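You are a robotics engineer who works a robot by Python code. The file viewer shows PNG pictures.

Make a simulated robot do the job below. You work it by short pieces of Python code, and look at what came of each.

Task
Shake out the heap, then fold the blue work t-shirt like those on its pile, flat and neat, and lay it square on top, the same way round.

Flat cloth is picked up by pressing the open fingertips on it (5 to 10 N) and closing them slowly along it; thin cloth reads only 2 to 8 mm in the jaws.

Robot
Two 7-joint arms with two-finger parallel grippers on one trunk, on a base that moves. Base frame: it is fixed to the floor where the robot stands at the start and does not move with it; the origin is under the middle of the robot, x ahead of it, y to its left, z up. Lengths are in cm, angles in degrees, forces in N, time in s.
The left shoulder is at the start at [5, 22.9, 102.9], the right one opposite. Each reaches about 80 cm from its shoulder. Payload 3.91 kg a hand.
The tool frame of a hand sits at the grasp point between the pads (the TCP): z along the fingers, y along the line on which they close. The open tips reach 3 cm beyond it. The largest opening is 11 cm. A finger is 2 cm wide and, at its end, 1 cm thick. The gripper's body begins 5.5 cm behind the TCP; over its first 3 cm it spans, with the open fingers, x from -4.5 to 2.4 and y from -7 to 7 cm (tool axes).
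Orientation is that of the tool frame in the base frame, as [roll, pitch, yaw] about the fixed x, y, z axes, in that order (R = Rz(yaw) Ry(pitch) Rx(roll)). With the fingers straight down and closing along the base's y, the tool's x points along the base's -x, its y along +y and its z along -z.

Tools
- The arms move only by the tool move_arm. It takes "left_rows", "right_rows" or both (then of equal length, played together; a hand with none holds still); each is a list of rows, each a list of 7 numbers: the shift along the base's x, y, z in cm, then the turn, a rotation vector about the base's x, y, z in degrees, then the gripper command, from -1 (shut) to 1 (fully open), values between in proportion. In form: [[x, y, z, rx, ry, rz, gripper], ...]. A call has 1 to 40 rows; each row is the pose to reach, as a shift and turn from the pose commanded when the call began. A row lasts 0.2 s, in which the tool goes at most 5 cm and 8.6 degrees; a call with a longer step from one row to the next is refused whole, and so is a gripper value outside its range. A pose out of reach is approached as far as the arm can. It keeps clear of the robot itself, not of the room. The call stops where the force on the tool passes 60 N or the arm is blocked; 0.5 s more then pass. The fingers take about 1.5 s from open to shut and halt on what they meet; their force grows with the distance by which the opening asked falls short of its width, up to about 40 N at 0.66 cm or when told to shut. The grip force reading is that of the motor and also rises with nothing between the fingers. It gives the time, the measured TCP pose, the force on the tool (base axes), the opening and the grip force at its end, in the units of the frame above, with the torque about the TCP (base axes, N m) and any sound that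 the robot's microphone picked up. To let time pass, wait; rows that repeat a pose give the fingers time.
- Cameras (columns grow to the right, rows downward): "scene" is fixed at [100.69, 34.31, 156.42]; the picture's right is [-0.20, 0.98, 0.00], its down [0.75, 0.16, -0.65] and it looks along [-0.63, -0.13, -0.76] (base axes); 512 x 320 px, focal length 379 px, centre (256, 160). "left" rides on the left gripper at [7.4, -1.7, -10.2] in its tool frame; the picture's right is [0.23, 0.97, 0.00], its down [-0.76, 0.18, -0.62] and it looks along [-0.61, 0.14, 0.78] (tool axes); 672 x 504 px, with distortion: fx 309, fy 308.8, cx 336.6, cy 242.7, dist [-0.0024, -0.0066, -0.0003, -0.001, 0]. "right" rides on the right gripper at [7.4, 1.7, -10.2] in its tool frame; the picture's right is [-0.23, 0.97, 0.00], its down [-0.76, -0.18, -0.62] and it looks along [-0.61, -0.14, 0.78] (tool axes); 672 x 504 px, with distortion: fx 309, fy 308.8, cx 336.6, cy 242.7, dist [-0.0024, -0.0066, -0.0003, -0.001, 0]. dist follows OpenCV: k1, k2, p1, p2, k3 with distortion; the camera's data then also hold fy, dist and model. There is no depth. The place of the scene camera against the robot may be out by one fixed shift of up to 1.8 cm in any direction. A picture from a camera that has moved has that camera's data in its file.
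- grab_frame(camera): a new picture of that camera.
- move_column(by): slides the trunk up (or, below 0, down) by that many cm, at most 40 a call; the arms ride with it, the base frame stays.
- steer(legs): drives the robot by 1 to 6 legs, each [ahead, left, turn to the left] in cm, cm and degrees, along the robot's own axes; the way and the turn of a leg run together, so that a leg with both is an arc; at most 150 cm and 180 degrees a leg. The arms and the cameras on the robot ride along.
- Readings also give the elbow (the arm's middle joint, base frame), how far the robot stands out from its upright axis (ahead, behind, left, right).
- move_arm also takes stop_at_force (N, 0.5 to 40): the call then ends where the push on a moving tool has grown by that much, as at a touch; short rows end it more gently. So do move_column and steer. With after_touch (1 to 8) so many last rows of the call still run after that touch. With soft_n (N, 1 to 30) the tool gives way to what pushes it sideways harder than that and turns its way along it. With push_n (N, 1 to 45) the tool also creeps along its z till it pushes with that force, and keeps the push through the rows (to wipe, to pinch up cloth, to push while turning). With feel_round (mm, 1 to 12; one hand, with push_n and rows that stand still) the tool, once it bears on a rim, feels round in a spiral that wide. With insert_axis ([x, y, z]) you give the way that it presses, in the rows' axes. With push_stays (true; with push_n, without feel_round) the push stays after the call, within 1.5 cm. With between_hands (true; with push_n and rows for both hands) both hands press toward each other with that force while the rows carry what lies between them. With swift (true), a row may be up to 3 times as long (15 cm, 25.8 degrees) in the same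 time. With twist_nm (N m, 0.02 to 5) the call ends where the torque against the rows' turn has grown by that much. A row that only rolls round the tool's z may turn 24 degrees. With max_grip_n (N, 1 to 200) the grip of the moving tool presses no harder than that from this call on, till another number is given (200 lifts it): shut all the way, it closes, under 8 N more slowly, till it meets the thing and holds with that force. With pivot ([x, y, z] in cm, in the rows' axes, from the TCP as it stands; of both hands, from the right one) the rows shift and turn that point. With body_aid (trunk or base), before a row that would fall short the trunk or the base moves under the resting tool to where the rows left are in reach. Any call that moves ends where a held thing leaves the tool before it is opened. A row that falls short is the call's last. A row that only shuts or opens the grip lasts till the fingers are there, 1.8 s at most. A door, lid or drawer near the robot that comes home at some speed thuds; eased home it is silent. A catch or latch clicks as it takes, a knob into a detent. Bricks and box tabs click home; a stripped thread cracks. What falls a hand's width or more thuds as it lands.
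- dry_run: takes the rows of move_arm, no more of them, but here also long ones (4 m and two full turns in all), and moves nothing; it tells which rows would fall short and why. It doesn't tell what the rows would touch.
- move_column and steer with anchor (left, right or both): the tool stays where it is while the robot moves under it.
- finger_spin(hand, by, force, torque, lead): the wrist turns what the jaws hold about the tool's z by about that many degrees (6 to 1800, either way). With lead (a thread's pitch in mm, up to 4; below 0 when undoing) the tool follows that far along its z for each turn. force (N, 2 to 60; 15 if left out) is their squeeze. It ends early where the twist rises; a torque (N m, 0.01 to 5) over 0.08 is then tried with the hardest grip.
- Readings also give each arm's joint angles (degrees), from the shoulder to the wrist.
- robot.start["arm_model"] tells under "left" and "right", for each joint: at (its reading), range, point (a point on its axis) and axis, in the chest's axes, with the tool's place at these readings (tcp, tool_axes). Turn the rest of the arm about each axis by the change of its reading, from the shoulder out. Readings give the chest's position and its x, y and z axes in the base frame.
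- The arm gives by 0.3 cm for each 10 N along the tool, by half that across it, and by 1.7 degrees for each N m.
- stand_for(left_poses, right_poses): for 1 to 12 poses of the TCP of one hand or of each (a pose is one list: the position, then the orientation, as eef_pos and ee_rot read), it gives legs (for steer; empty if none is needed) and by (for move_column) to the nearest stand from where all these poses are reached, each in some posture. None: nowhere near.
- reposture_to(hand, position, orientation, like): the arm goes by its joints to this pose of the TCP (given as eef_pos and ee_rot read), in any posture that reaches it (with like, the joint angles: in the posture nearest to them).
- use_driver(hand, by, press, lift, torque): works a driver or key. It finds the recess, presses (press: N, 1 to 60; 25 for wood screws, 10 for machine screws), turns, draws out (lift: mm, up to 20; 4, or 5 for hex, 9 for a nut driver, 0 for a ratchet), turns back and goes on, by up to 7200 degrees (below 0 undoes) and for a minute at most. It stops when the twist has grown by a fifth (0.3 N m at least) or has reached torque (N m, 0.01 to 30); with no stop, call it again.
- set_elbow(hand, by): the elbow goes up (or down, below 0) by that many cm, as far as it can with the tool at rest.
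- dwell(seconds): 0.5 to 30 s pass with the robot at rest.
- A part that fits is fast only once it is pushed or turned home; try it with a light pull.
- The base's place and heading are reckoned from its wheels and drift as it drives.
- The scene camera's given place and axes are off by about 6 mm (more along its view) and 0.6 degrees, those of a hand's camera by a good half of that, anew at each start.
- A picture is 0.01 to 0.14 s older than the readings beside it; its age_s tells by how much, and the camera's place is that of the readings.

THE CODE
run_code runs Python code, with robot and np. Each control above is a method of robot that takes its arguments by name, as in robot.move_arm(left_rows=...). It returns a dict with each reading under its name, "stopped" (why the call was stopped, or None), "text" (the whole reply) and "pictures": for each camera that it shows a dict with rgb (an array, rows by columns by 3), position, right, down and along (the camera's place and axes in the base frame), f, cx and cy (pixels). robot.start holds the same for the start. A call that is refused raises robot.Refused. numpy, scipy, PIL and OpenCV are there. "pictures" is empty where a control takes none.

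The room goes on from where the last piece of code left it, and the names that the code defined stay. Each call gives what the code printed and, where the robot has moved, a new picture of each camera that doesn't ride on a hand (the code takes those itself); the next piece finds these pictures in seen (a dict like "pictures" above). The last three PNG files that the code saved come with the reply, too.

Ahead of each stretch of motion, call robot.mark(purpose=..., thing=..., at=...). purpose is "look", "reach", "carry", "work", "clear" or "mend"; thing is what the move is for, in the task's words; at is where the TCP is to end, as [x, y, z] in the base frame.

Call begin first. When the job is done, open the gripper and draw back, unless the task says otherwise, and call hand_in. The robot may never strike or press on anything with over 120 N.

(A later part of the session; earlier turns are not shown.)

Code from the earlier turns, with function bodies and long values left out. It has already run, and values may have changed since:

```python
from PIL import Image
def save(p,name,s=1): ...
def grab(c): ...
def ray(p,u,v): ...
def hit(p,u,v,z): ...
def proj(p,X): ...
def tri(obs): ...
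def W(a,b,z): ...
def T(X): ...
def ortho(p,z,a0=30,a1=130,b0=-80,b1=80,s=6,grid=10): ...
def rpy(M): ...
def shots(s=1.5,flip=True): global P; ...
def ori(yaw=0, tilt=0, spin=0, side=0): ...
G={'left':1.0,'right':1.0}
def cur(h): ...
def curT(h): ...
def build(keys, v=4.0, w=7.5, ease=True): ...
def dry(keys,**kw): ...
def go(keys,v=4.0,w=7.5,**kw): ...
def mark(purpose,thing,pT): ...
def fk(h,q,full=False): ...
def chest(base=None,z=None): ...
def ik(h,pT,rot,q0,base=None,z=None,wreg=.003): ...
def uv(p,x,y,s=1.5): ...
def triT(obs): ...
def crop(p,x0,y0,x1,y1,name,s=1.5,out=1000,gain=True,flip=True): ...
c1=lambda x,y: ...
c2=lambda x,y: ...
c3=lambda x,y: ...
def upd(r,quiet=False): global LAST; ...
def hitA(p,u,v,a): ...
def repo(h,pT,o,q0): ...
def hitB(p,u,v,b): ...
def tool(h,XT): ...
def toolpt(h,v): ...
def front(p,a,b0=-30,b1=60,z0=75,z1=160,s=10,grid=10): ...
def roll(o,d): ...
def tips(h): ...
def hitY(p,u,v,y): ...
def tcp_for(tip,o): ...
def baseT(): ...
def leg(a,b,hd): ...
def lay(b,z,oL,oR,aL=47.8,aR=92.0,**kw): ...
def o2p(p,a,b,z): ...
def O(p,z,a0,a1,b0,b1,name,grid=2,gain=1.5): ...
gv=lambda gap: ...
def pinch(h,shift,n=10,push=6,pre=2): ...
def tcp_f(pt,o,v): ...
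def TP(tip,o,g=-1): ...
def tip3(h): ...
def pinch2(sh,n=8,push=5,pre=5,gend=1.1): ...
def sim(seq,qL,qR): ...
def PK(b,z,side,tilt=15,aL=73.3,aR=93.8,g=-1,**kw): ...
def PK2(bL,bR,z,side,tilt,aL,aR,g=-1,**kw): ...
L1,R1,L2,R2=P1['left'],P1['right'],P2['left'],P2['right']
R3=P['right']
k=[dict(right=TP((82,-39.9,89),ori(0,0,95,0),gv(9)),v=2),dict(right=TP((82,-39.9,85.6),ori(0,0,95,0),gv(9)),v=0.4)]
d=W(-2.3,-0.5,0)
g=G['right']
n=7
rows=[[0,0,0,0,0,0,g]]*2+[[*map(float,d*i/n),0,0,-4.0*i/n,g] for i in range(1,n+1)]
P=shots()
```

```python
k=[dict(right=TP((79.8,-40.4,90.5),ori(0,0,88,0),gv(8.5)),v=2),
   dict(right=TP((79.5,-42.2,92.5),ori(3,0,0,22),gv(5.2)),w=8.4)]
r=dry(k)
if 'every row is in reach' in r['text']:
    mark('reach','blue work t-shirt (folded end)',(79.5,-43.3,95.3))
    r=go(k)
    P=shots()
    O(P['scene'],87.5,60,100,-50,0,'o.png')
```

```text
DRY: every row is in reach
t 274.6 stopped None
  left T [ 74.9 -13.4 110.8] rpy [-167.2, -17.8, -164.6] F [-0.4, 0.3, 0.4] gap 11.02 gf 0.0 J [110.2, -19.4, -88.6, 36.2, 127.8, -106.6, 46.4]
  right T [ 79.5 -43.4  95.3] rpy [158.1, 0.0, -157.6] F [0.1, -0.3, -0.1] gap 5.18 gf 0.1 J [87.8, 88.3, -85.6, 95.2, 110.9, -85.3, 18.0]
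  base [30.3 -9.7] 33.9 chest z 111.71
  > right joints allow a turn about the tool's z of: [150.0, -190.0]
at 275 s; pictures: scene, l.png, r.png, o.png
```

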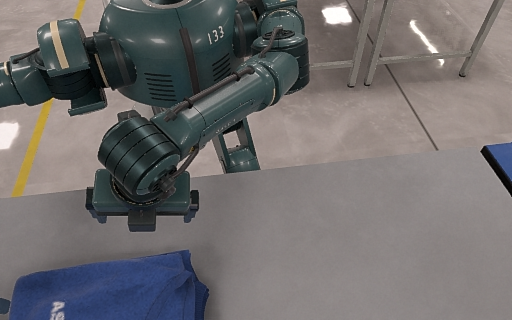

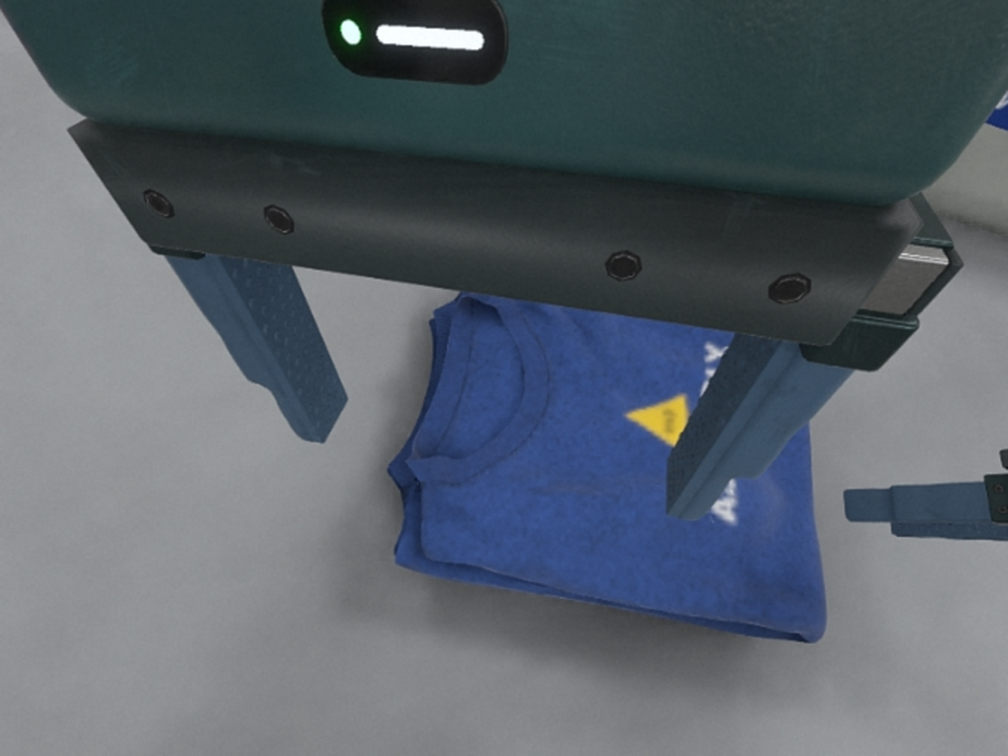

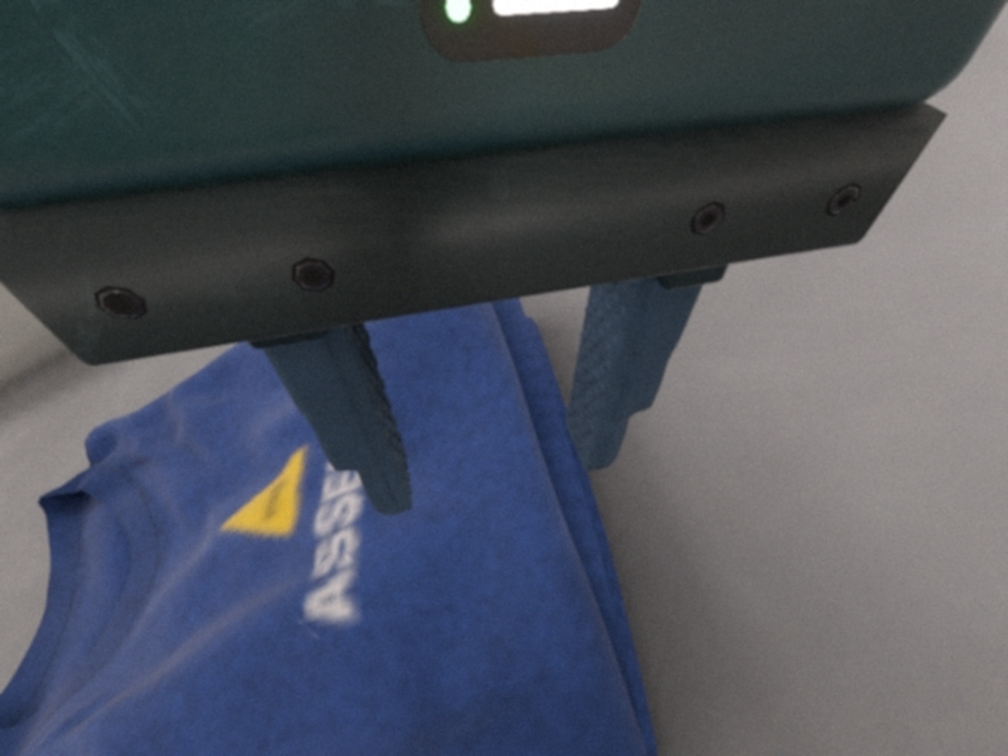

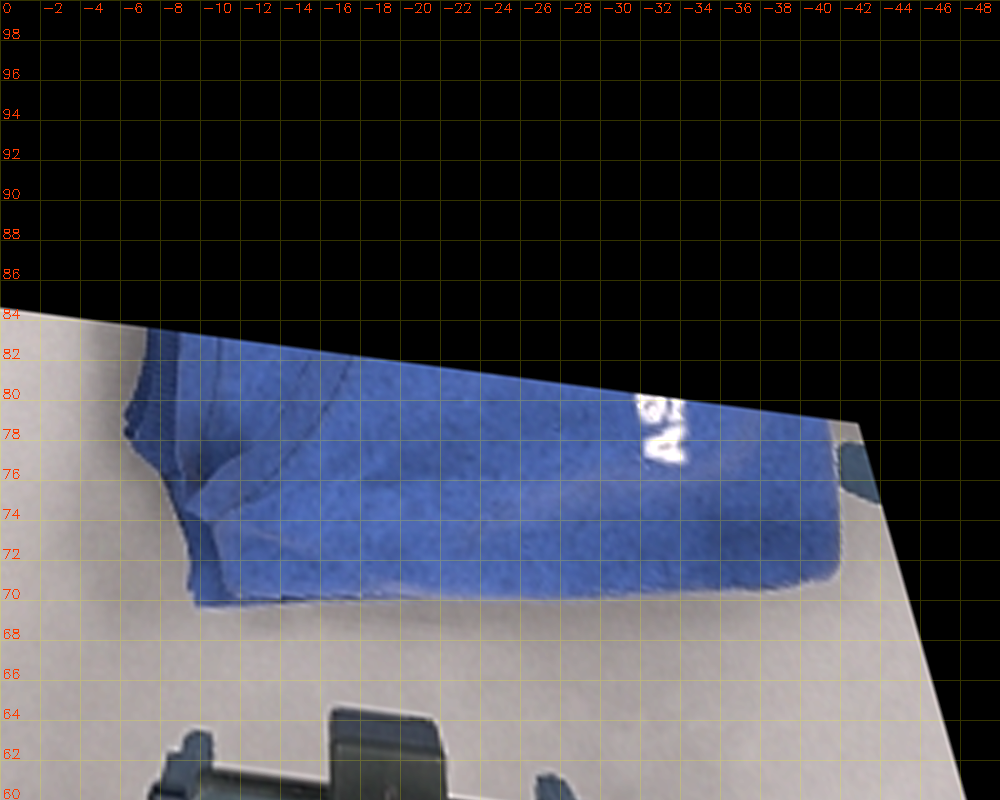

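```python
R4=P['right']
for px in [(497,305),(535,440),(572,540),(610,650),(640,750)]:
    print(px,[T(hit(*uv(R4,*px),z)).round(1) for z in (86,87)])
for px in [(522,305),(560,400),(600,520),(630,630),(655,750)]:
    print('pile',px,[T(hit(*uv(R4,*px),z)).round(1) for z in (85,)])
O(R4,86.5,66,100,-50,-26,'o.png')
```

```text
(497, 305) [array([ 93.4, -42.1,  86. ]), array([ 92.3, -42.3,  87. ])]
(535, 440) [array([ 83.5, -42.3,  86. ]), array([ 82.9, -42.5,  87. ])]
(572, 540) [array([ 78.4, -42.7,  86. ]), array([ 78.1, -42.9,  87. ])]
(610, 650) [array([ 74.2, -43. ,  86. ]), array([ 74.1, -43.1,  87. ])]
(640, 750) [array([ 71.2, -43. ,  86. ]), array([ 71.3, -43.2,  87. ])]
pile (522, 305) [array([ 93.6, -43.5,  85. ])]
pile (560, 400) [array([ 85.9, -43.9,  85. ])]
pile (600, 520) [array([ 79.2, -44. ,  85. ])]
pile (630, 630) [array([ 74.8, -43.8,  85. ])]
pile (655, 750) [array([ 71.1, -43.3,  85. ])]
at 275 s; pictures: o.png
```

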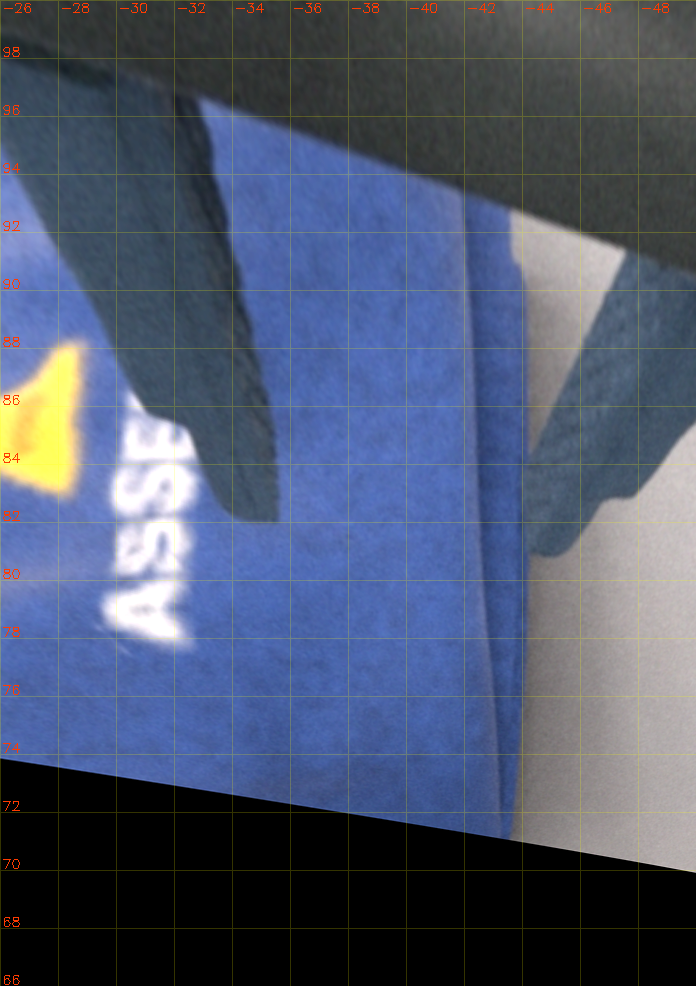

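```python
o=ori(3,0,0,12)
k=[dict(right=TP((79.5,-41.1,89.2),o,gv(5.2)),v=2,w=5),dict(right=TP((79.5,-41.0,86.3),o,gv(5.2)),v=0.4)]
mark('reach','blue work t-shirt (folded end)',(79.5,-41.6,89.3))
r=go(k,stop_at_force=2.0)
print(tip3('right'))
P=shots()
```

```text
t 277.9 stopped None
  left T [ 74.9 -13.3 110.8] rpy [-167.2, -17.8, -164.6] F [-0.1, 0.1, 0.3] gap 11.02 gf 0.1 J [110.2, -19.4, -88.6, 36.2, 127.8, -106.6, 46.4]
  right T [ 79.5 -41.6  89.2] rpy [168.1, 0.1, -157.5] F [0.2, 0.0, 0.3] gap 5.18 gf 0.1 J [82.2, 84.7, -88.7, 100.3, 98.9, -78.4, 25.5]
  base [30.3 -9.7] 33.9 chest z 111.71
  > right joints allow a turn about the tool's z of: [140.0, -190.0]
[ 79.5 -41.   86.2]
at 278 s; pictures: scene, l.png, r.png
```

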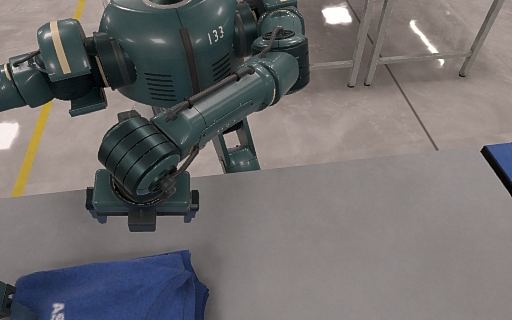

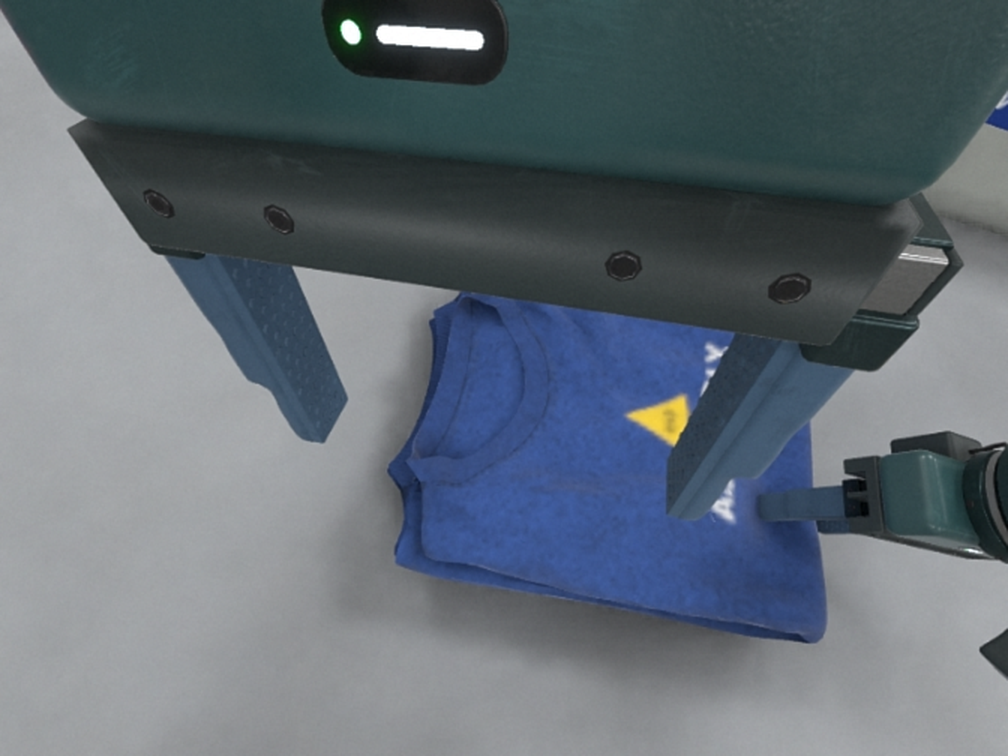

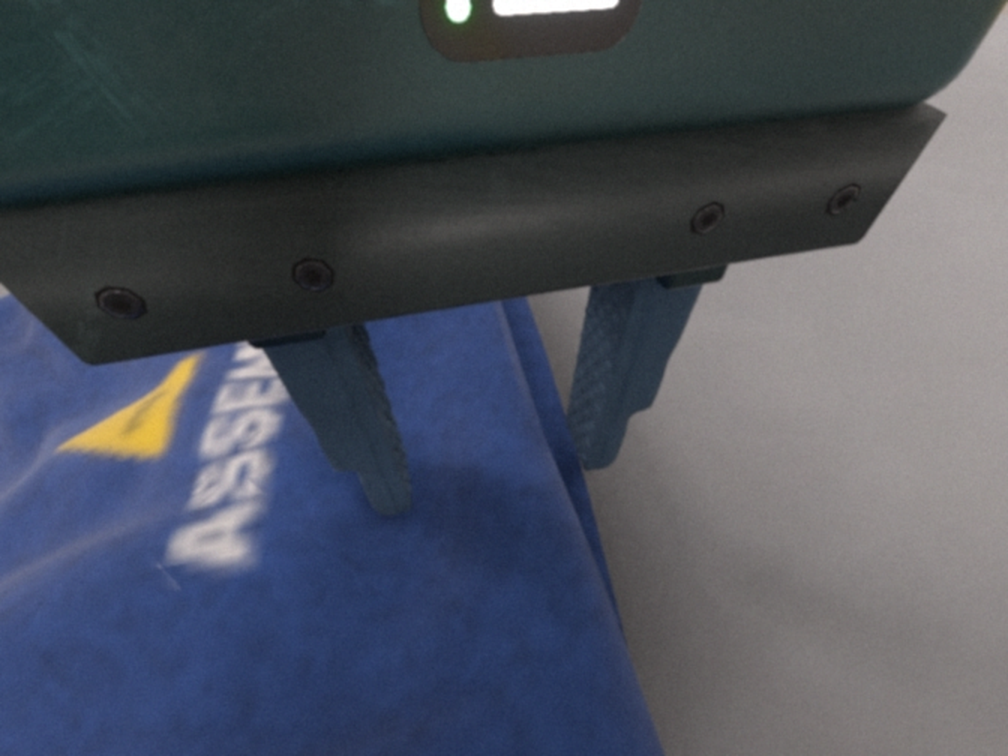

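```python
k=[dict(right=TP((79.5,-40.8,86.3),o,gv(3.0)),n=4),dict(right=TP((79.5,-41.0,86.2),o,gv(1.1)),n=4),dict(right=TP((79.5,-41.0,86.2),o,-1),n=2)]
r=go(k)
print(tip3('right'))
P=shots()
```

```text
t 286.3 stopped None
  left T [ 74.9 -13.3 110.8] rpy [-167.2, -17.8, -164.6] F [-0.3, 0.0, 0.4] gap 11.02 gf 0.0 J [110.2, -19.4, -88.6, 36.2, 127.8, -106.6, 46.4]
  right T [ 79.5 -41.6  89.2] rpy [167.9, 0.1, -157.5] F [0.4, 0.0, 1.1] gap 0.54 gf 8.6 J [82.1, 84.8, -88.5, 100.3, 99.1, -78.3, 25.4]
  base [30.3 -9.7] 33.9 chest z 111.71
  > left_mean force: [-0.2, 0.14, 0.4]
  > right_mean force: [0.19, 0.1, 1.17]
  > right joints allow a turn about the tool's z of: [140.0, -190.0]
[ 79.5 -41.   86.3]
at 286 s; pictures: scene, l.png, r.png
```

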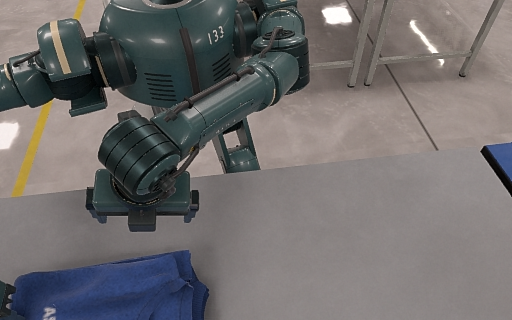

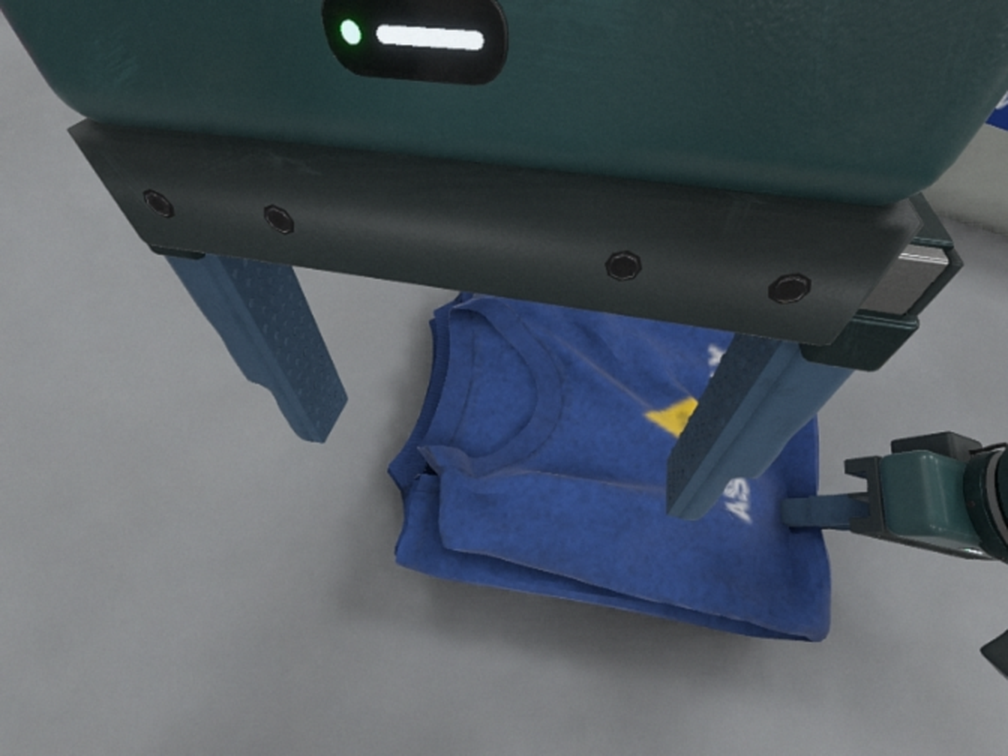

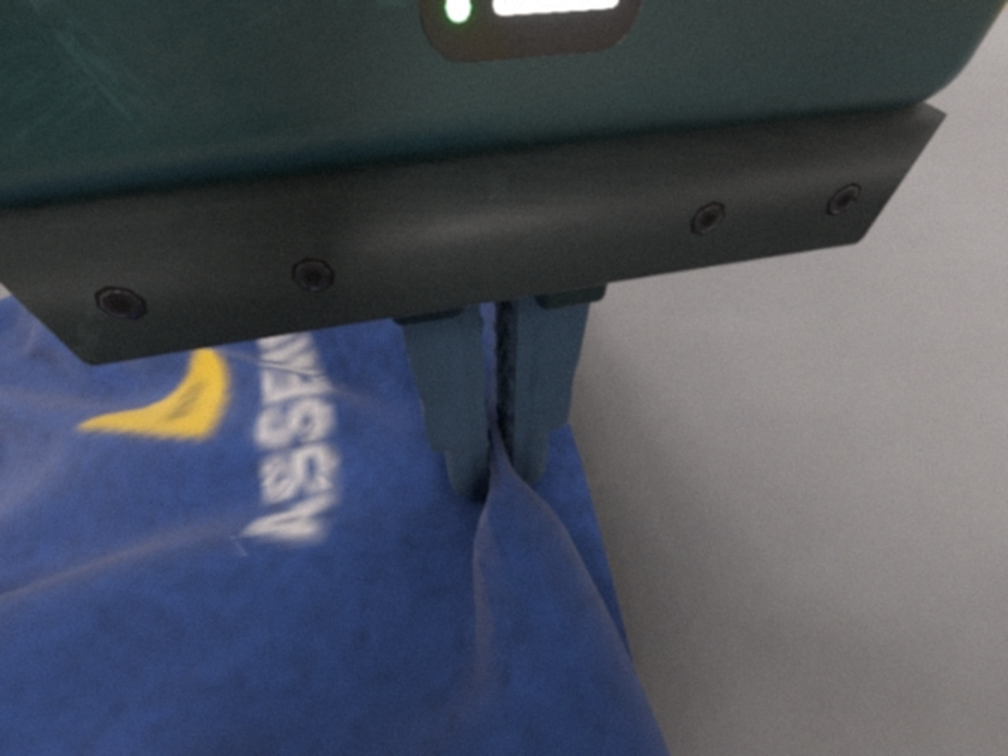

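```python
mark('work','blue work t-shirt (set the folded end square)',(77.2,-41.9,92))
o2=ori(-2,0,0,20)
k=[dict(right=TP((79.3,-40.7,89.3),ori(2,0,0,18),-1),v=1.2),dict(right=TP((77.1,-40.7,89.3),o2,-1),v=0.8)]
r=go(k)
print(tip3('right'))
P=shots()
O(P['scene'],87.5,60,100,-50,0,'o.png')
```

```text
t 288.0 stopped None
  left T [ 74.9 -13.3 110.8] rpy [-167.2, -17.8, -164.6] F [-0.1, 0.2, 0.4] gap 11.02 gf 0.1 J [110.2, -19.4, -88.6, 36.1, 127.8, -106.6, 46.4]
  right T [ 77.1 -41.7  92.1] rpy [160.3, -0.3, -162.7] F [0.7, 0.4, -0.6] gap 0.5 gf 7.9 J [82.6, 91.7, -85.8, 104.5, 107.1, -77.6, 27.1]
  base [30.3 -9.7] 33.9 chest z 111.71
  > right joints allow a turn about the tool's z of: [140.0, -190.0]
[ 77.1 -40.7  89.3]
at 288 s; pictures: scene, l.png, r.png, o.png
```

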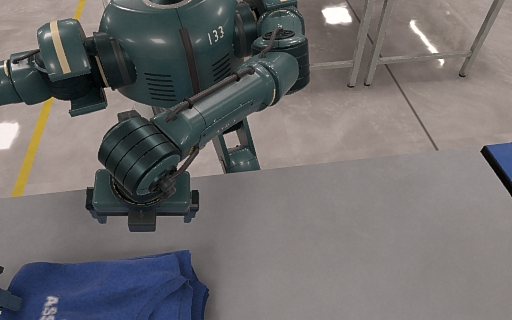

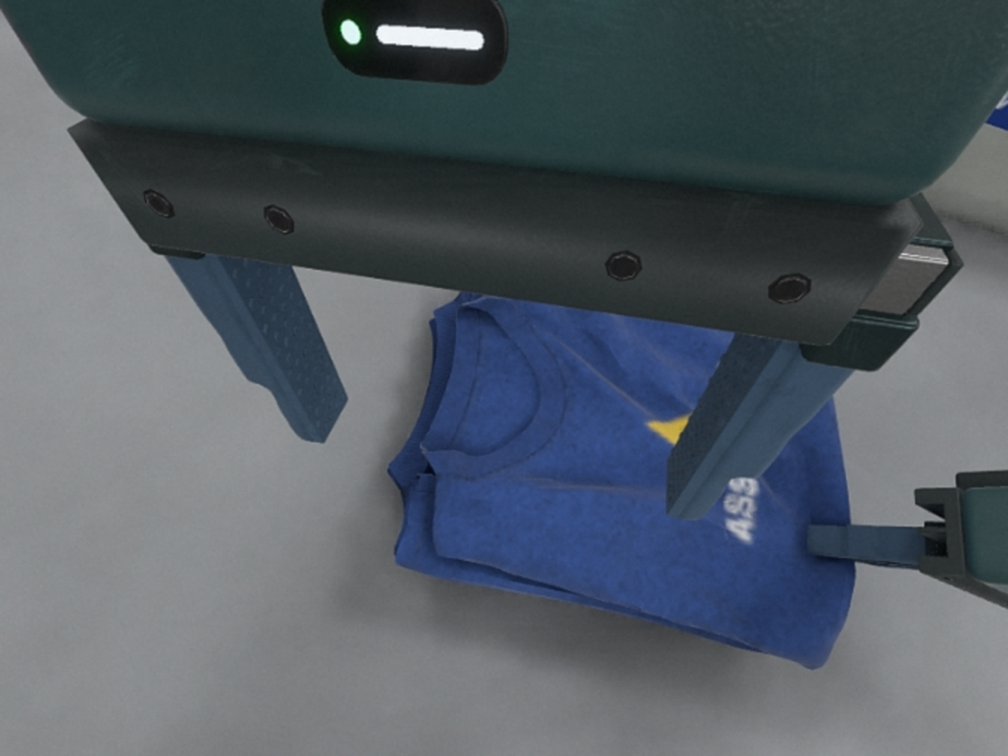

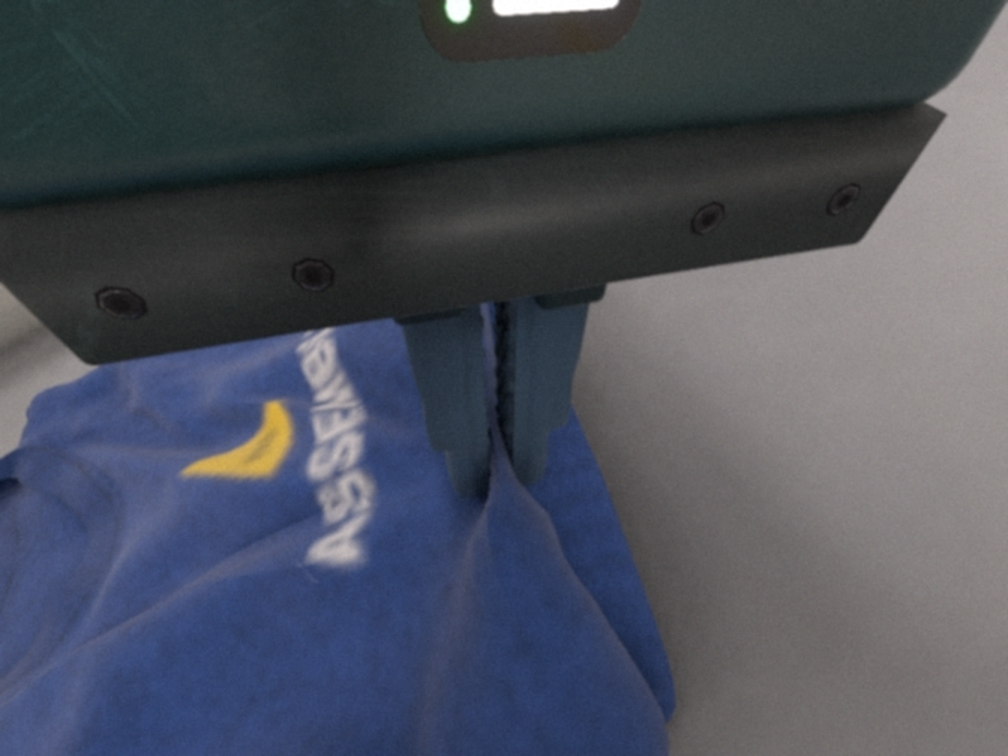

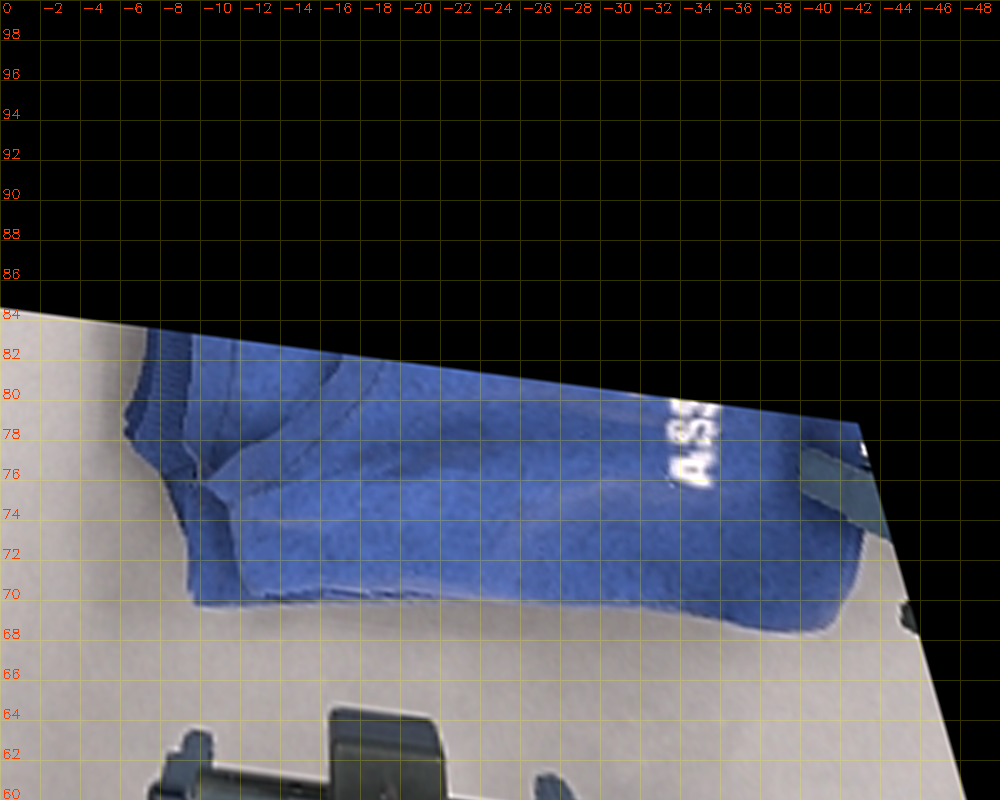

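```python
o3=ori(-2,0,0,14)
k=[dict(right=TP((77.2,-41.0,86.5),o3,-1),v=1.0),
   dict(right=TP((77.2,-41.0,86.4),o3,gv(4.6)),n=5)]
r=go(k)
mark('clear','blue work t-shirt',(84,-41,111))
k=[dict(right=TP((77.2,-41.2,91),o3,gv(5.5)),v=2),
   dict(right=TP((84,-40,108),ori(0,-8,0,15),1))]
r=go(k)
P=shots()
O(P['right'],88,62,106,-48,-2,'o.png')
```

```text
t 290.3 stopped None
  left T [ 74.9 -13.4 110.8] rpy [-167.2, -17.8, -164.6] F [-0.1, 0.1, 0.3] gap 11.02 gf 0.0 J [110.2, -19.4, -88.6, 36.2, 127.8, -106.6, 46.4]
  right T [ 77.1 -41.7  89.3] rpy [165.9, 0.3, -162.5] F [0.3, -0.1, -0.1] gap 4.61 gf 0.1 J [80.0, 90.0, -87.2, 106.1, 100.0, -75.4, 30.3]
  base [30.3 -9.7] 33.9 chest z 111.71
  > right joints allow a turn about the tool's z of: [140.0, -200.0]
t 292.5 stopped None
  left T [ 74.9 -13.4 110.8] rpy [-167.2, -17.8, -164.6] F [-0.1, 0.3, 0.3] gap 11.02 gf 0.0 J [110.2, -19.4, -88.6, 36.1, 127.8, -106.6, 46.4]
  right T [ 84.4 -40.8 110.8] rpy [164.8, -8.1, -158.7] F [0.8, 0.2, -0.1] gap 10.98 gf 0.1 J [109.9, 65.5, -85.7, 71.1, 109.5, -115.3, 27.6]
  base [30.3 -9.7] 33.9 chest z 111.69
  > right joints allow a turn about the tool's z of: [140.0, -200.0]
at 293 s; pictures: scene, l.png, r.png, o.png
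```

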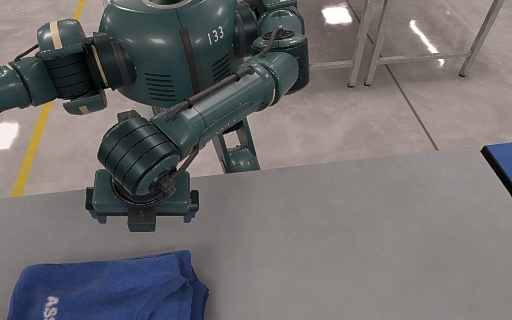

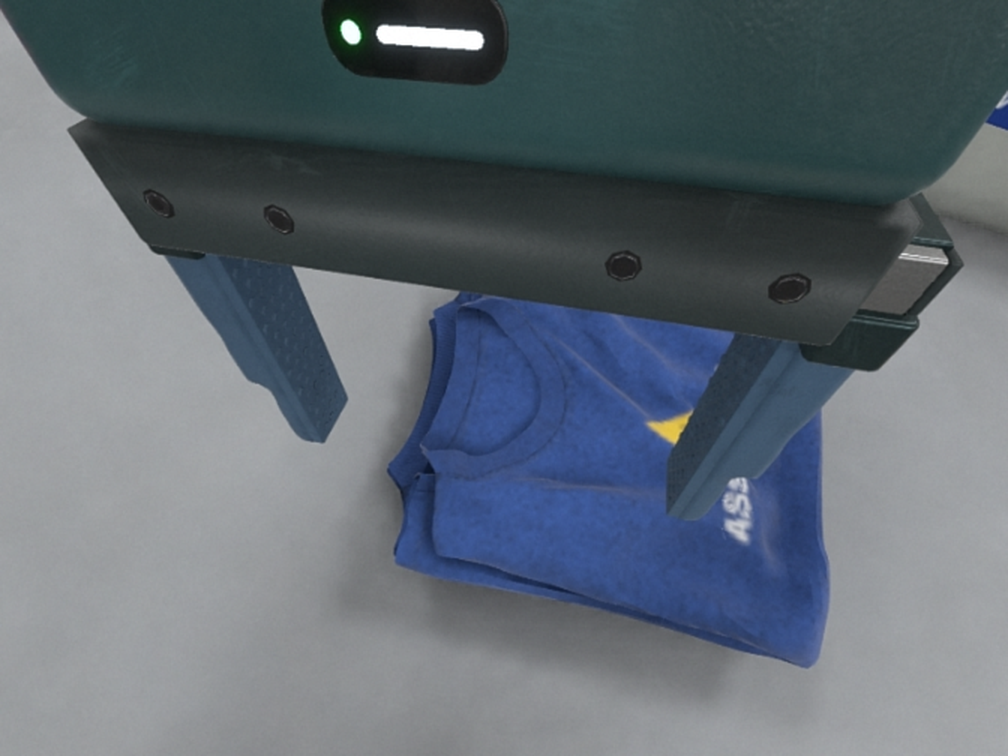

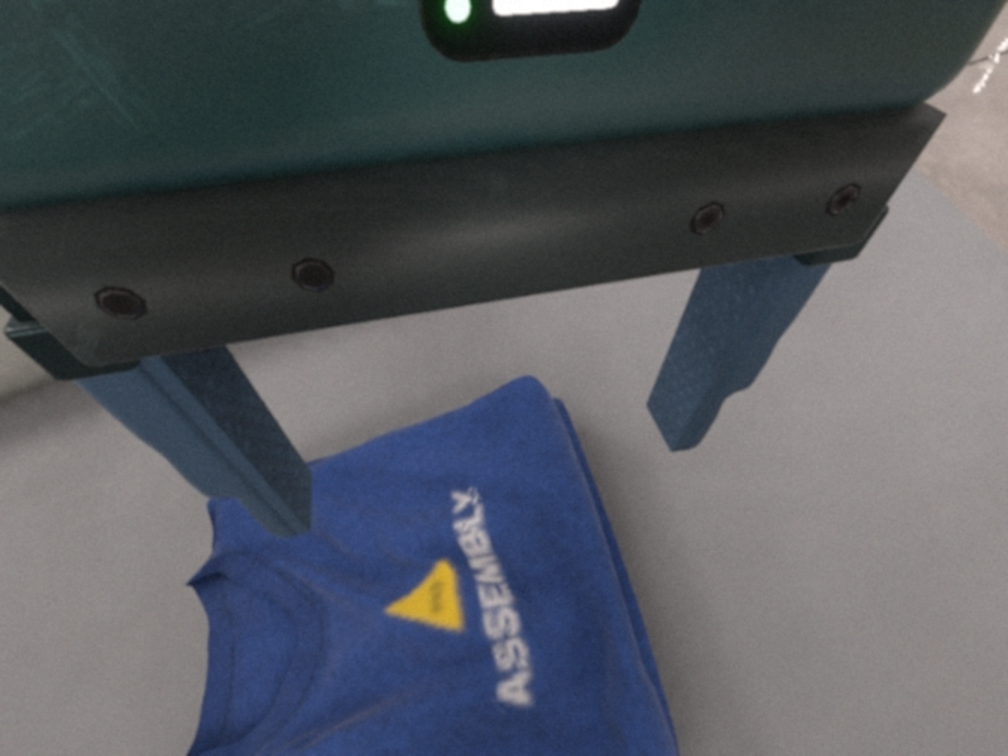

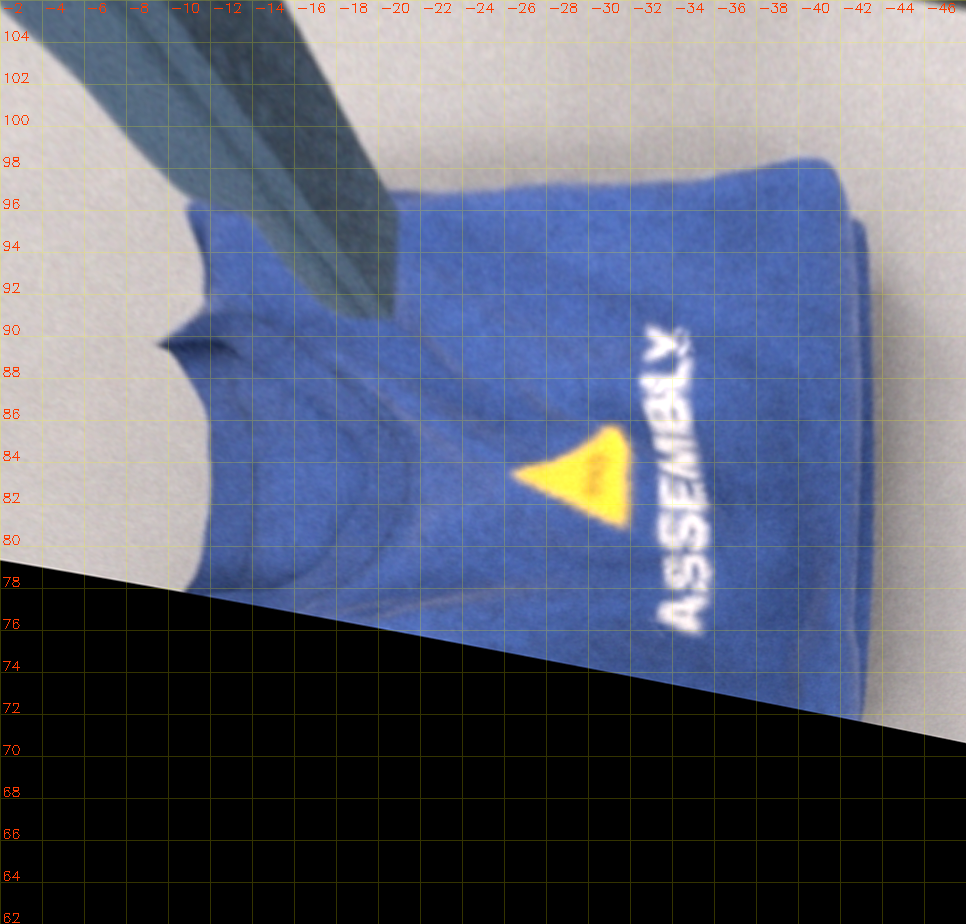

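```python
L5,R5,S5=P['left'],P['right'],P['scene']
print('tri tip',triT([uv(L5,645,424),uv(R5,385,611)]))
print('A',triT([uv(L5,738,530),uv(R5,514,692)]))
print('far neck',triT([uv(L5,457,307),uv(R5,186,584)]))
O(L5,88,62,106,-48,-2,'o2.png')
crop(L5,370,280,860,690,'c1.png')
crop(R5,150,340,720,756,'c2.png')
```

```text
tri tip (array([ 83.4, -26.6,  88.5]), [0.09, 0.09])
A (array([ 76.8, -34.6,  89. ]), [0.1, 0.1])
far neck (array([89.6, -9.4, 87.9]), [0.03, 0.03])
at 293 s; pictures: o2.png, c1.png, c2.png
```

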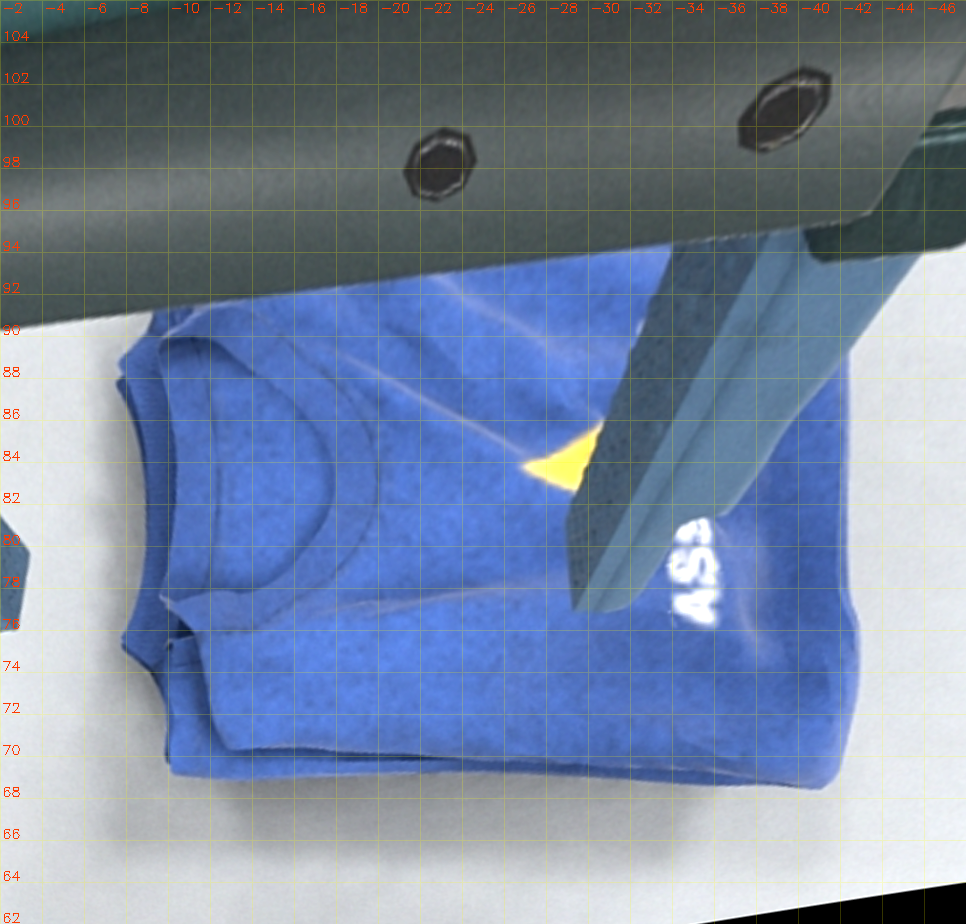

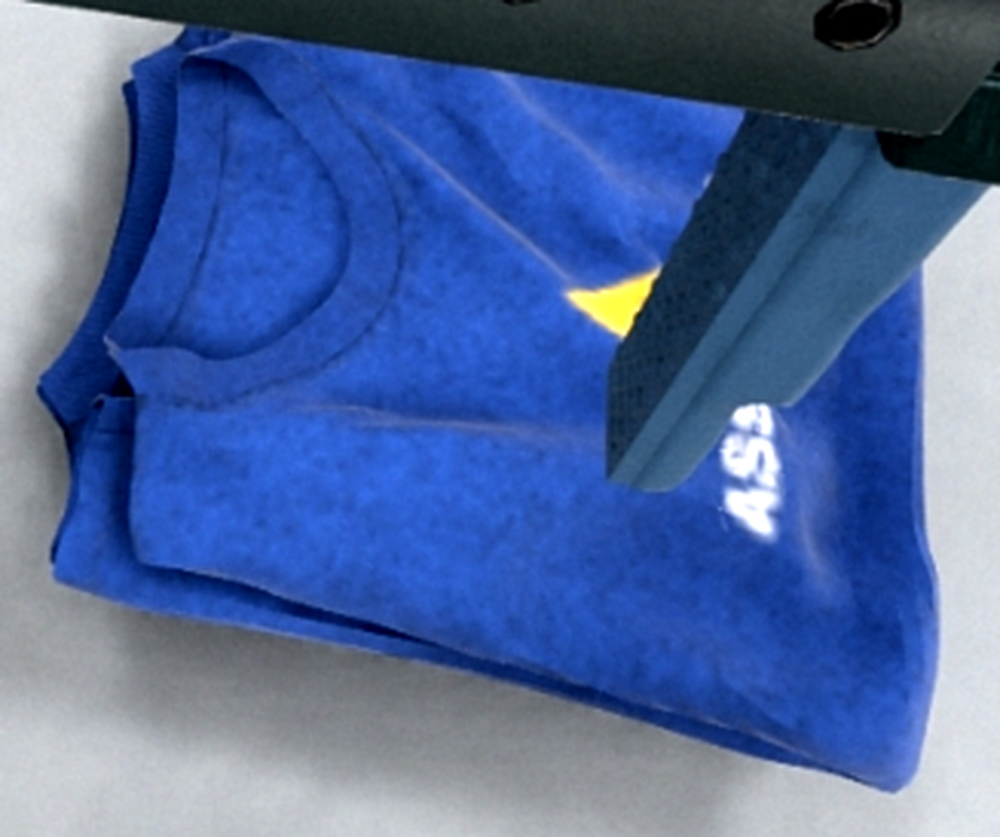

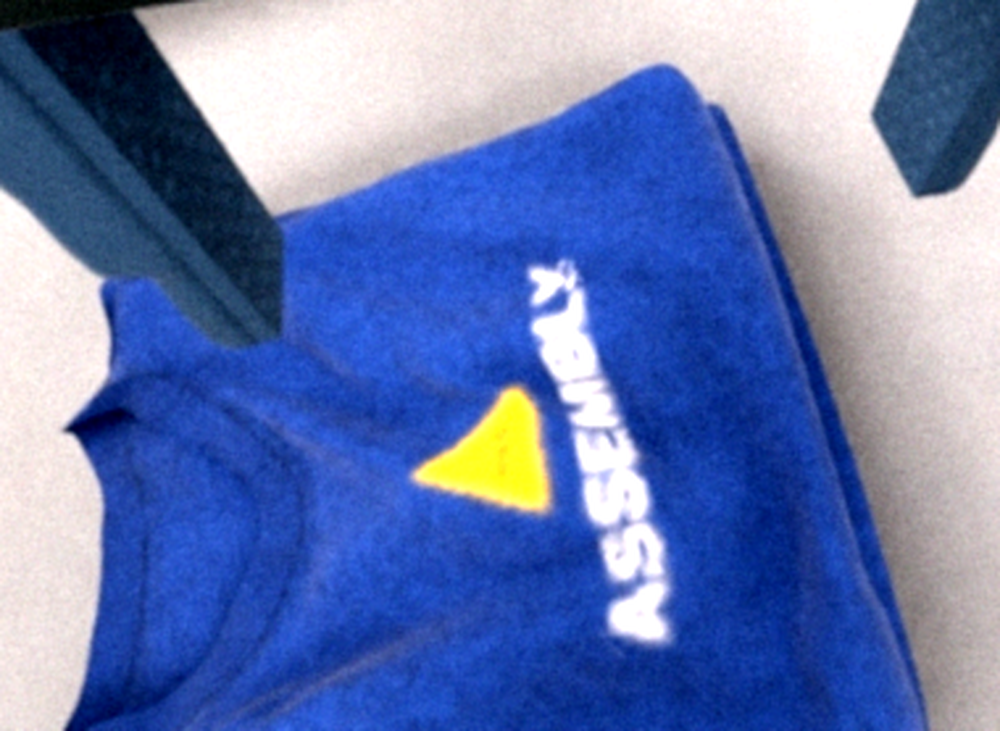

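```python
k=[dict(left=TP((57,-6,102),ori(-10,0,0,-8),1),right=TP((58,-38,102),ori(5,0,0,5),1))]
r=dry(k)
if 'every row is in reach' in r['text']:
    mark('clear','blue work t-shirt',(57,-6,105))
    r=go(k)
    P=shots()
    Image.fromarray(P['scene']['rgb']).resize((1280,800),Image.LANCZOS).save('s.png')
```

```text
DRY: every row is in reach
t 294.4 stopped None
  left T [ 57.   -5.6 105. ] rpy [-172.0, 0.0, -170.7] F [0.3, 0.1, 0.0] gap 11.02 gf 0.1 J [115.0, 15.2, -87.7, 117.2, 117.3, -79.1, 76.9]
  right T [ 58.  -38.2 105. ] rpy [174.8, 0.6, -155.6] F [0.6, 0.1, 0.2] gap 10.98 gf 0.1 J [116.5, 105.3, -77.9, 142.7, 120.6, -113.0, 54.3]
  base [30.3 -9.7] 33.9 chest z 111.68
  > left joints allow a turn about the tool's z of: [260.0, -130.0]
  > right joints allow a turn about the tool's z of: [120.0, -220.0]
at 294 s; pictures: scene, l.png, r.png, s.png
```

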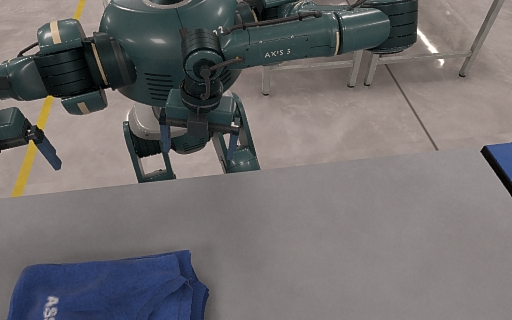

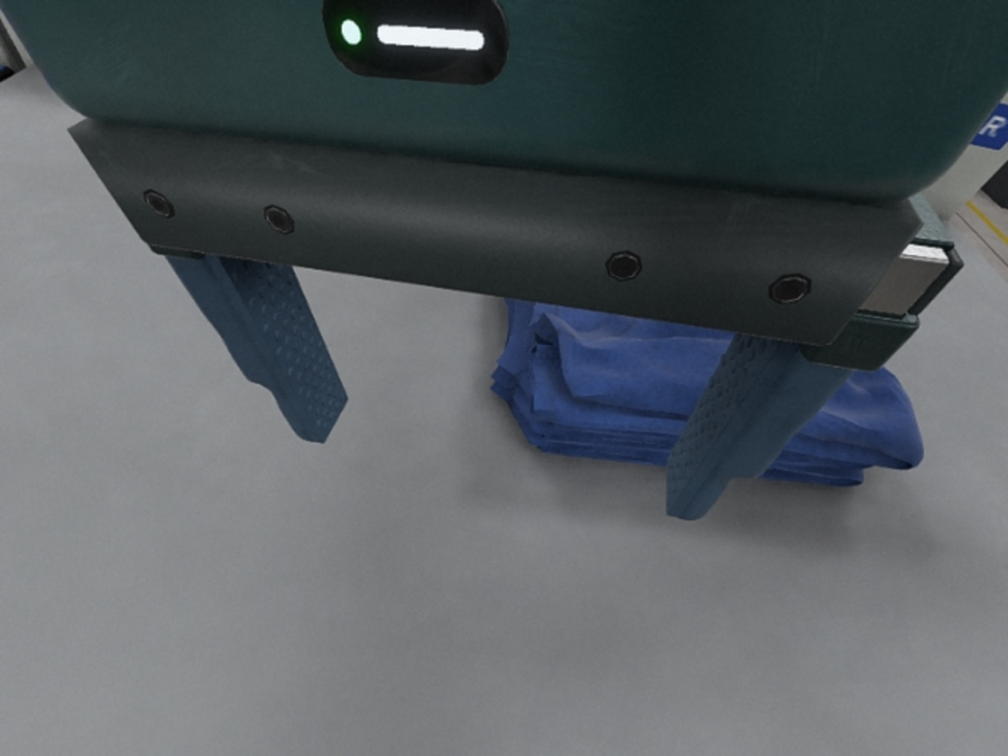

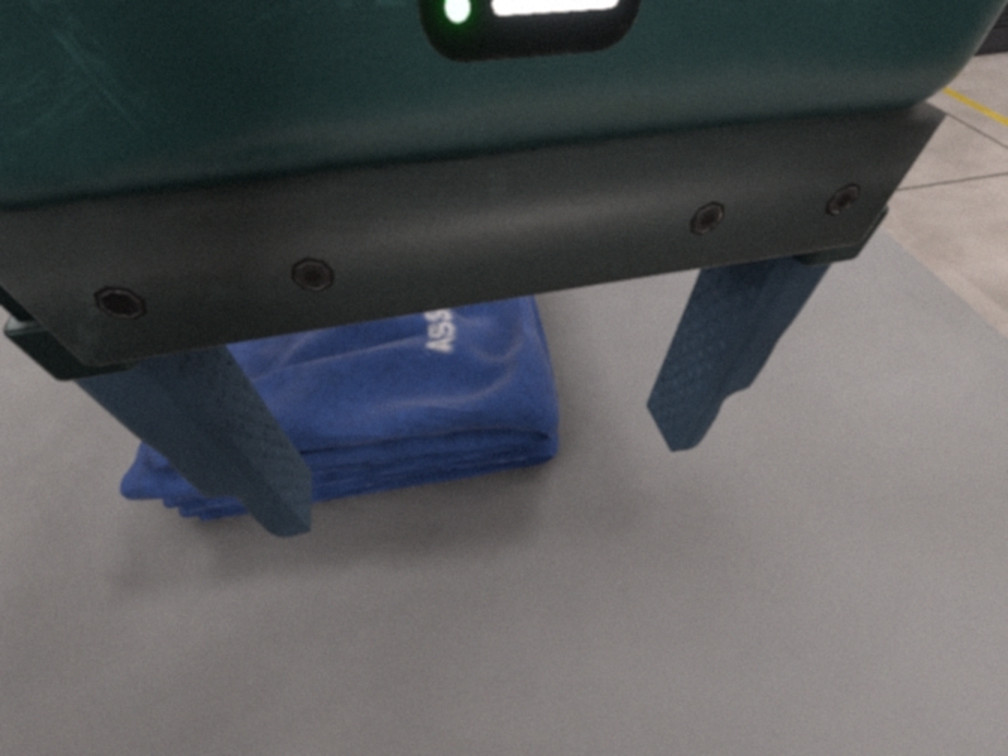

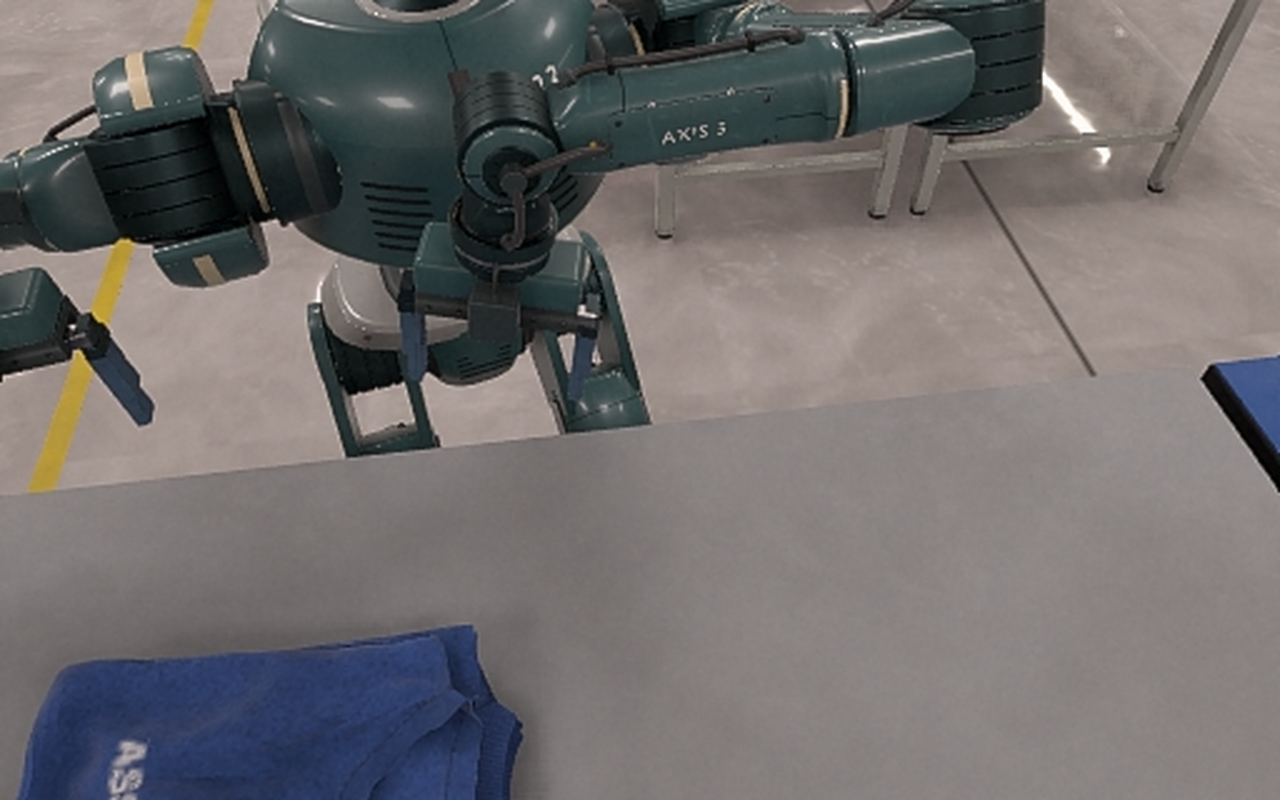

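```python
L6,R6=P['left'],P['right']
crop(L6,470,280,950,510,'c1.png')
crop(R6,100,280,600,540,'c2.png')
print('A',triT([uv(L5,738,530),uv(R5,514,692),uv(R6,440,345)]))
print('near neck',triT([uv(L5,419,446),uv(L6,545,314)]))
print('near shoulder',triT([uv(L5,438,556),uv(L6,575,396)]))
print('near hem',triT([uv(L5,396,562),uv(L6,533,411)]))
print('near fold corner',triT([uv(L5,812,664),uv(L6,915,463)]))
```

```text
A (array([ 76.8, -34.6,  89. ]), [0.09, 0.13, 0.06])
near neck (array([77. , -9.9, 90.2]), [0.11, 0.11])
near shoulder (array([ 70.3, -12.8,  88.6]), [0.22, 0.22])
near hem (array([69.3, -9.9, 87.5]), [0.3, 0.3])
near fold corner (array([ 69. , -41.2,  87.4]), [0.57, 0.57])
at 294 s; pictures: c1.png, c2.png
```

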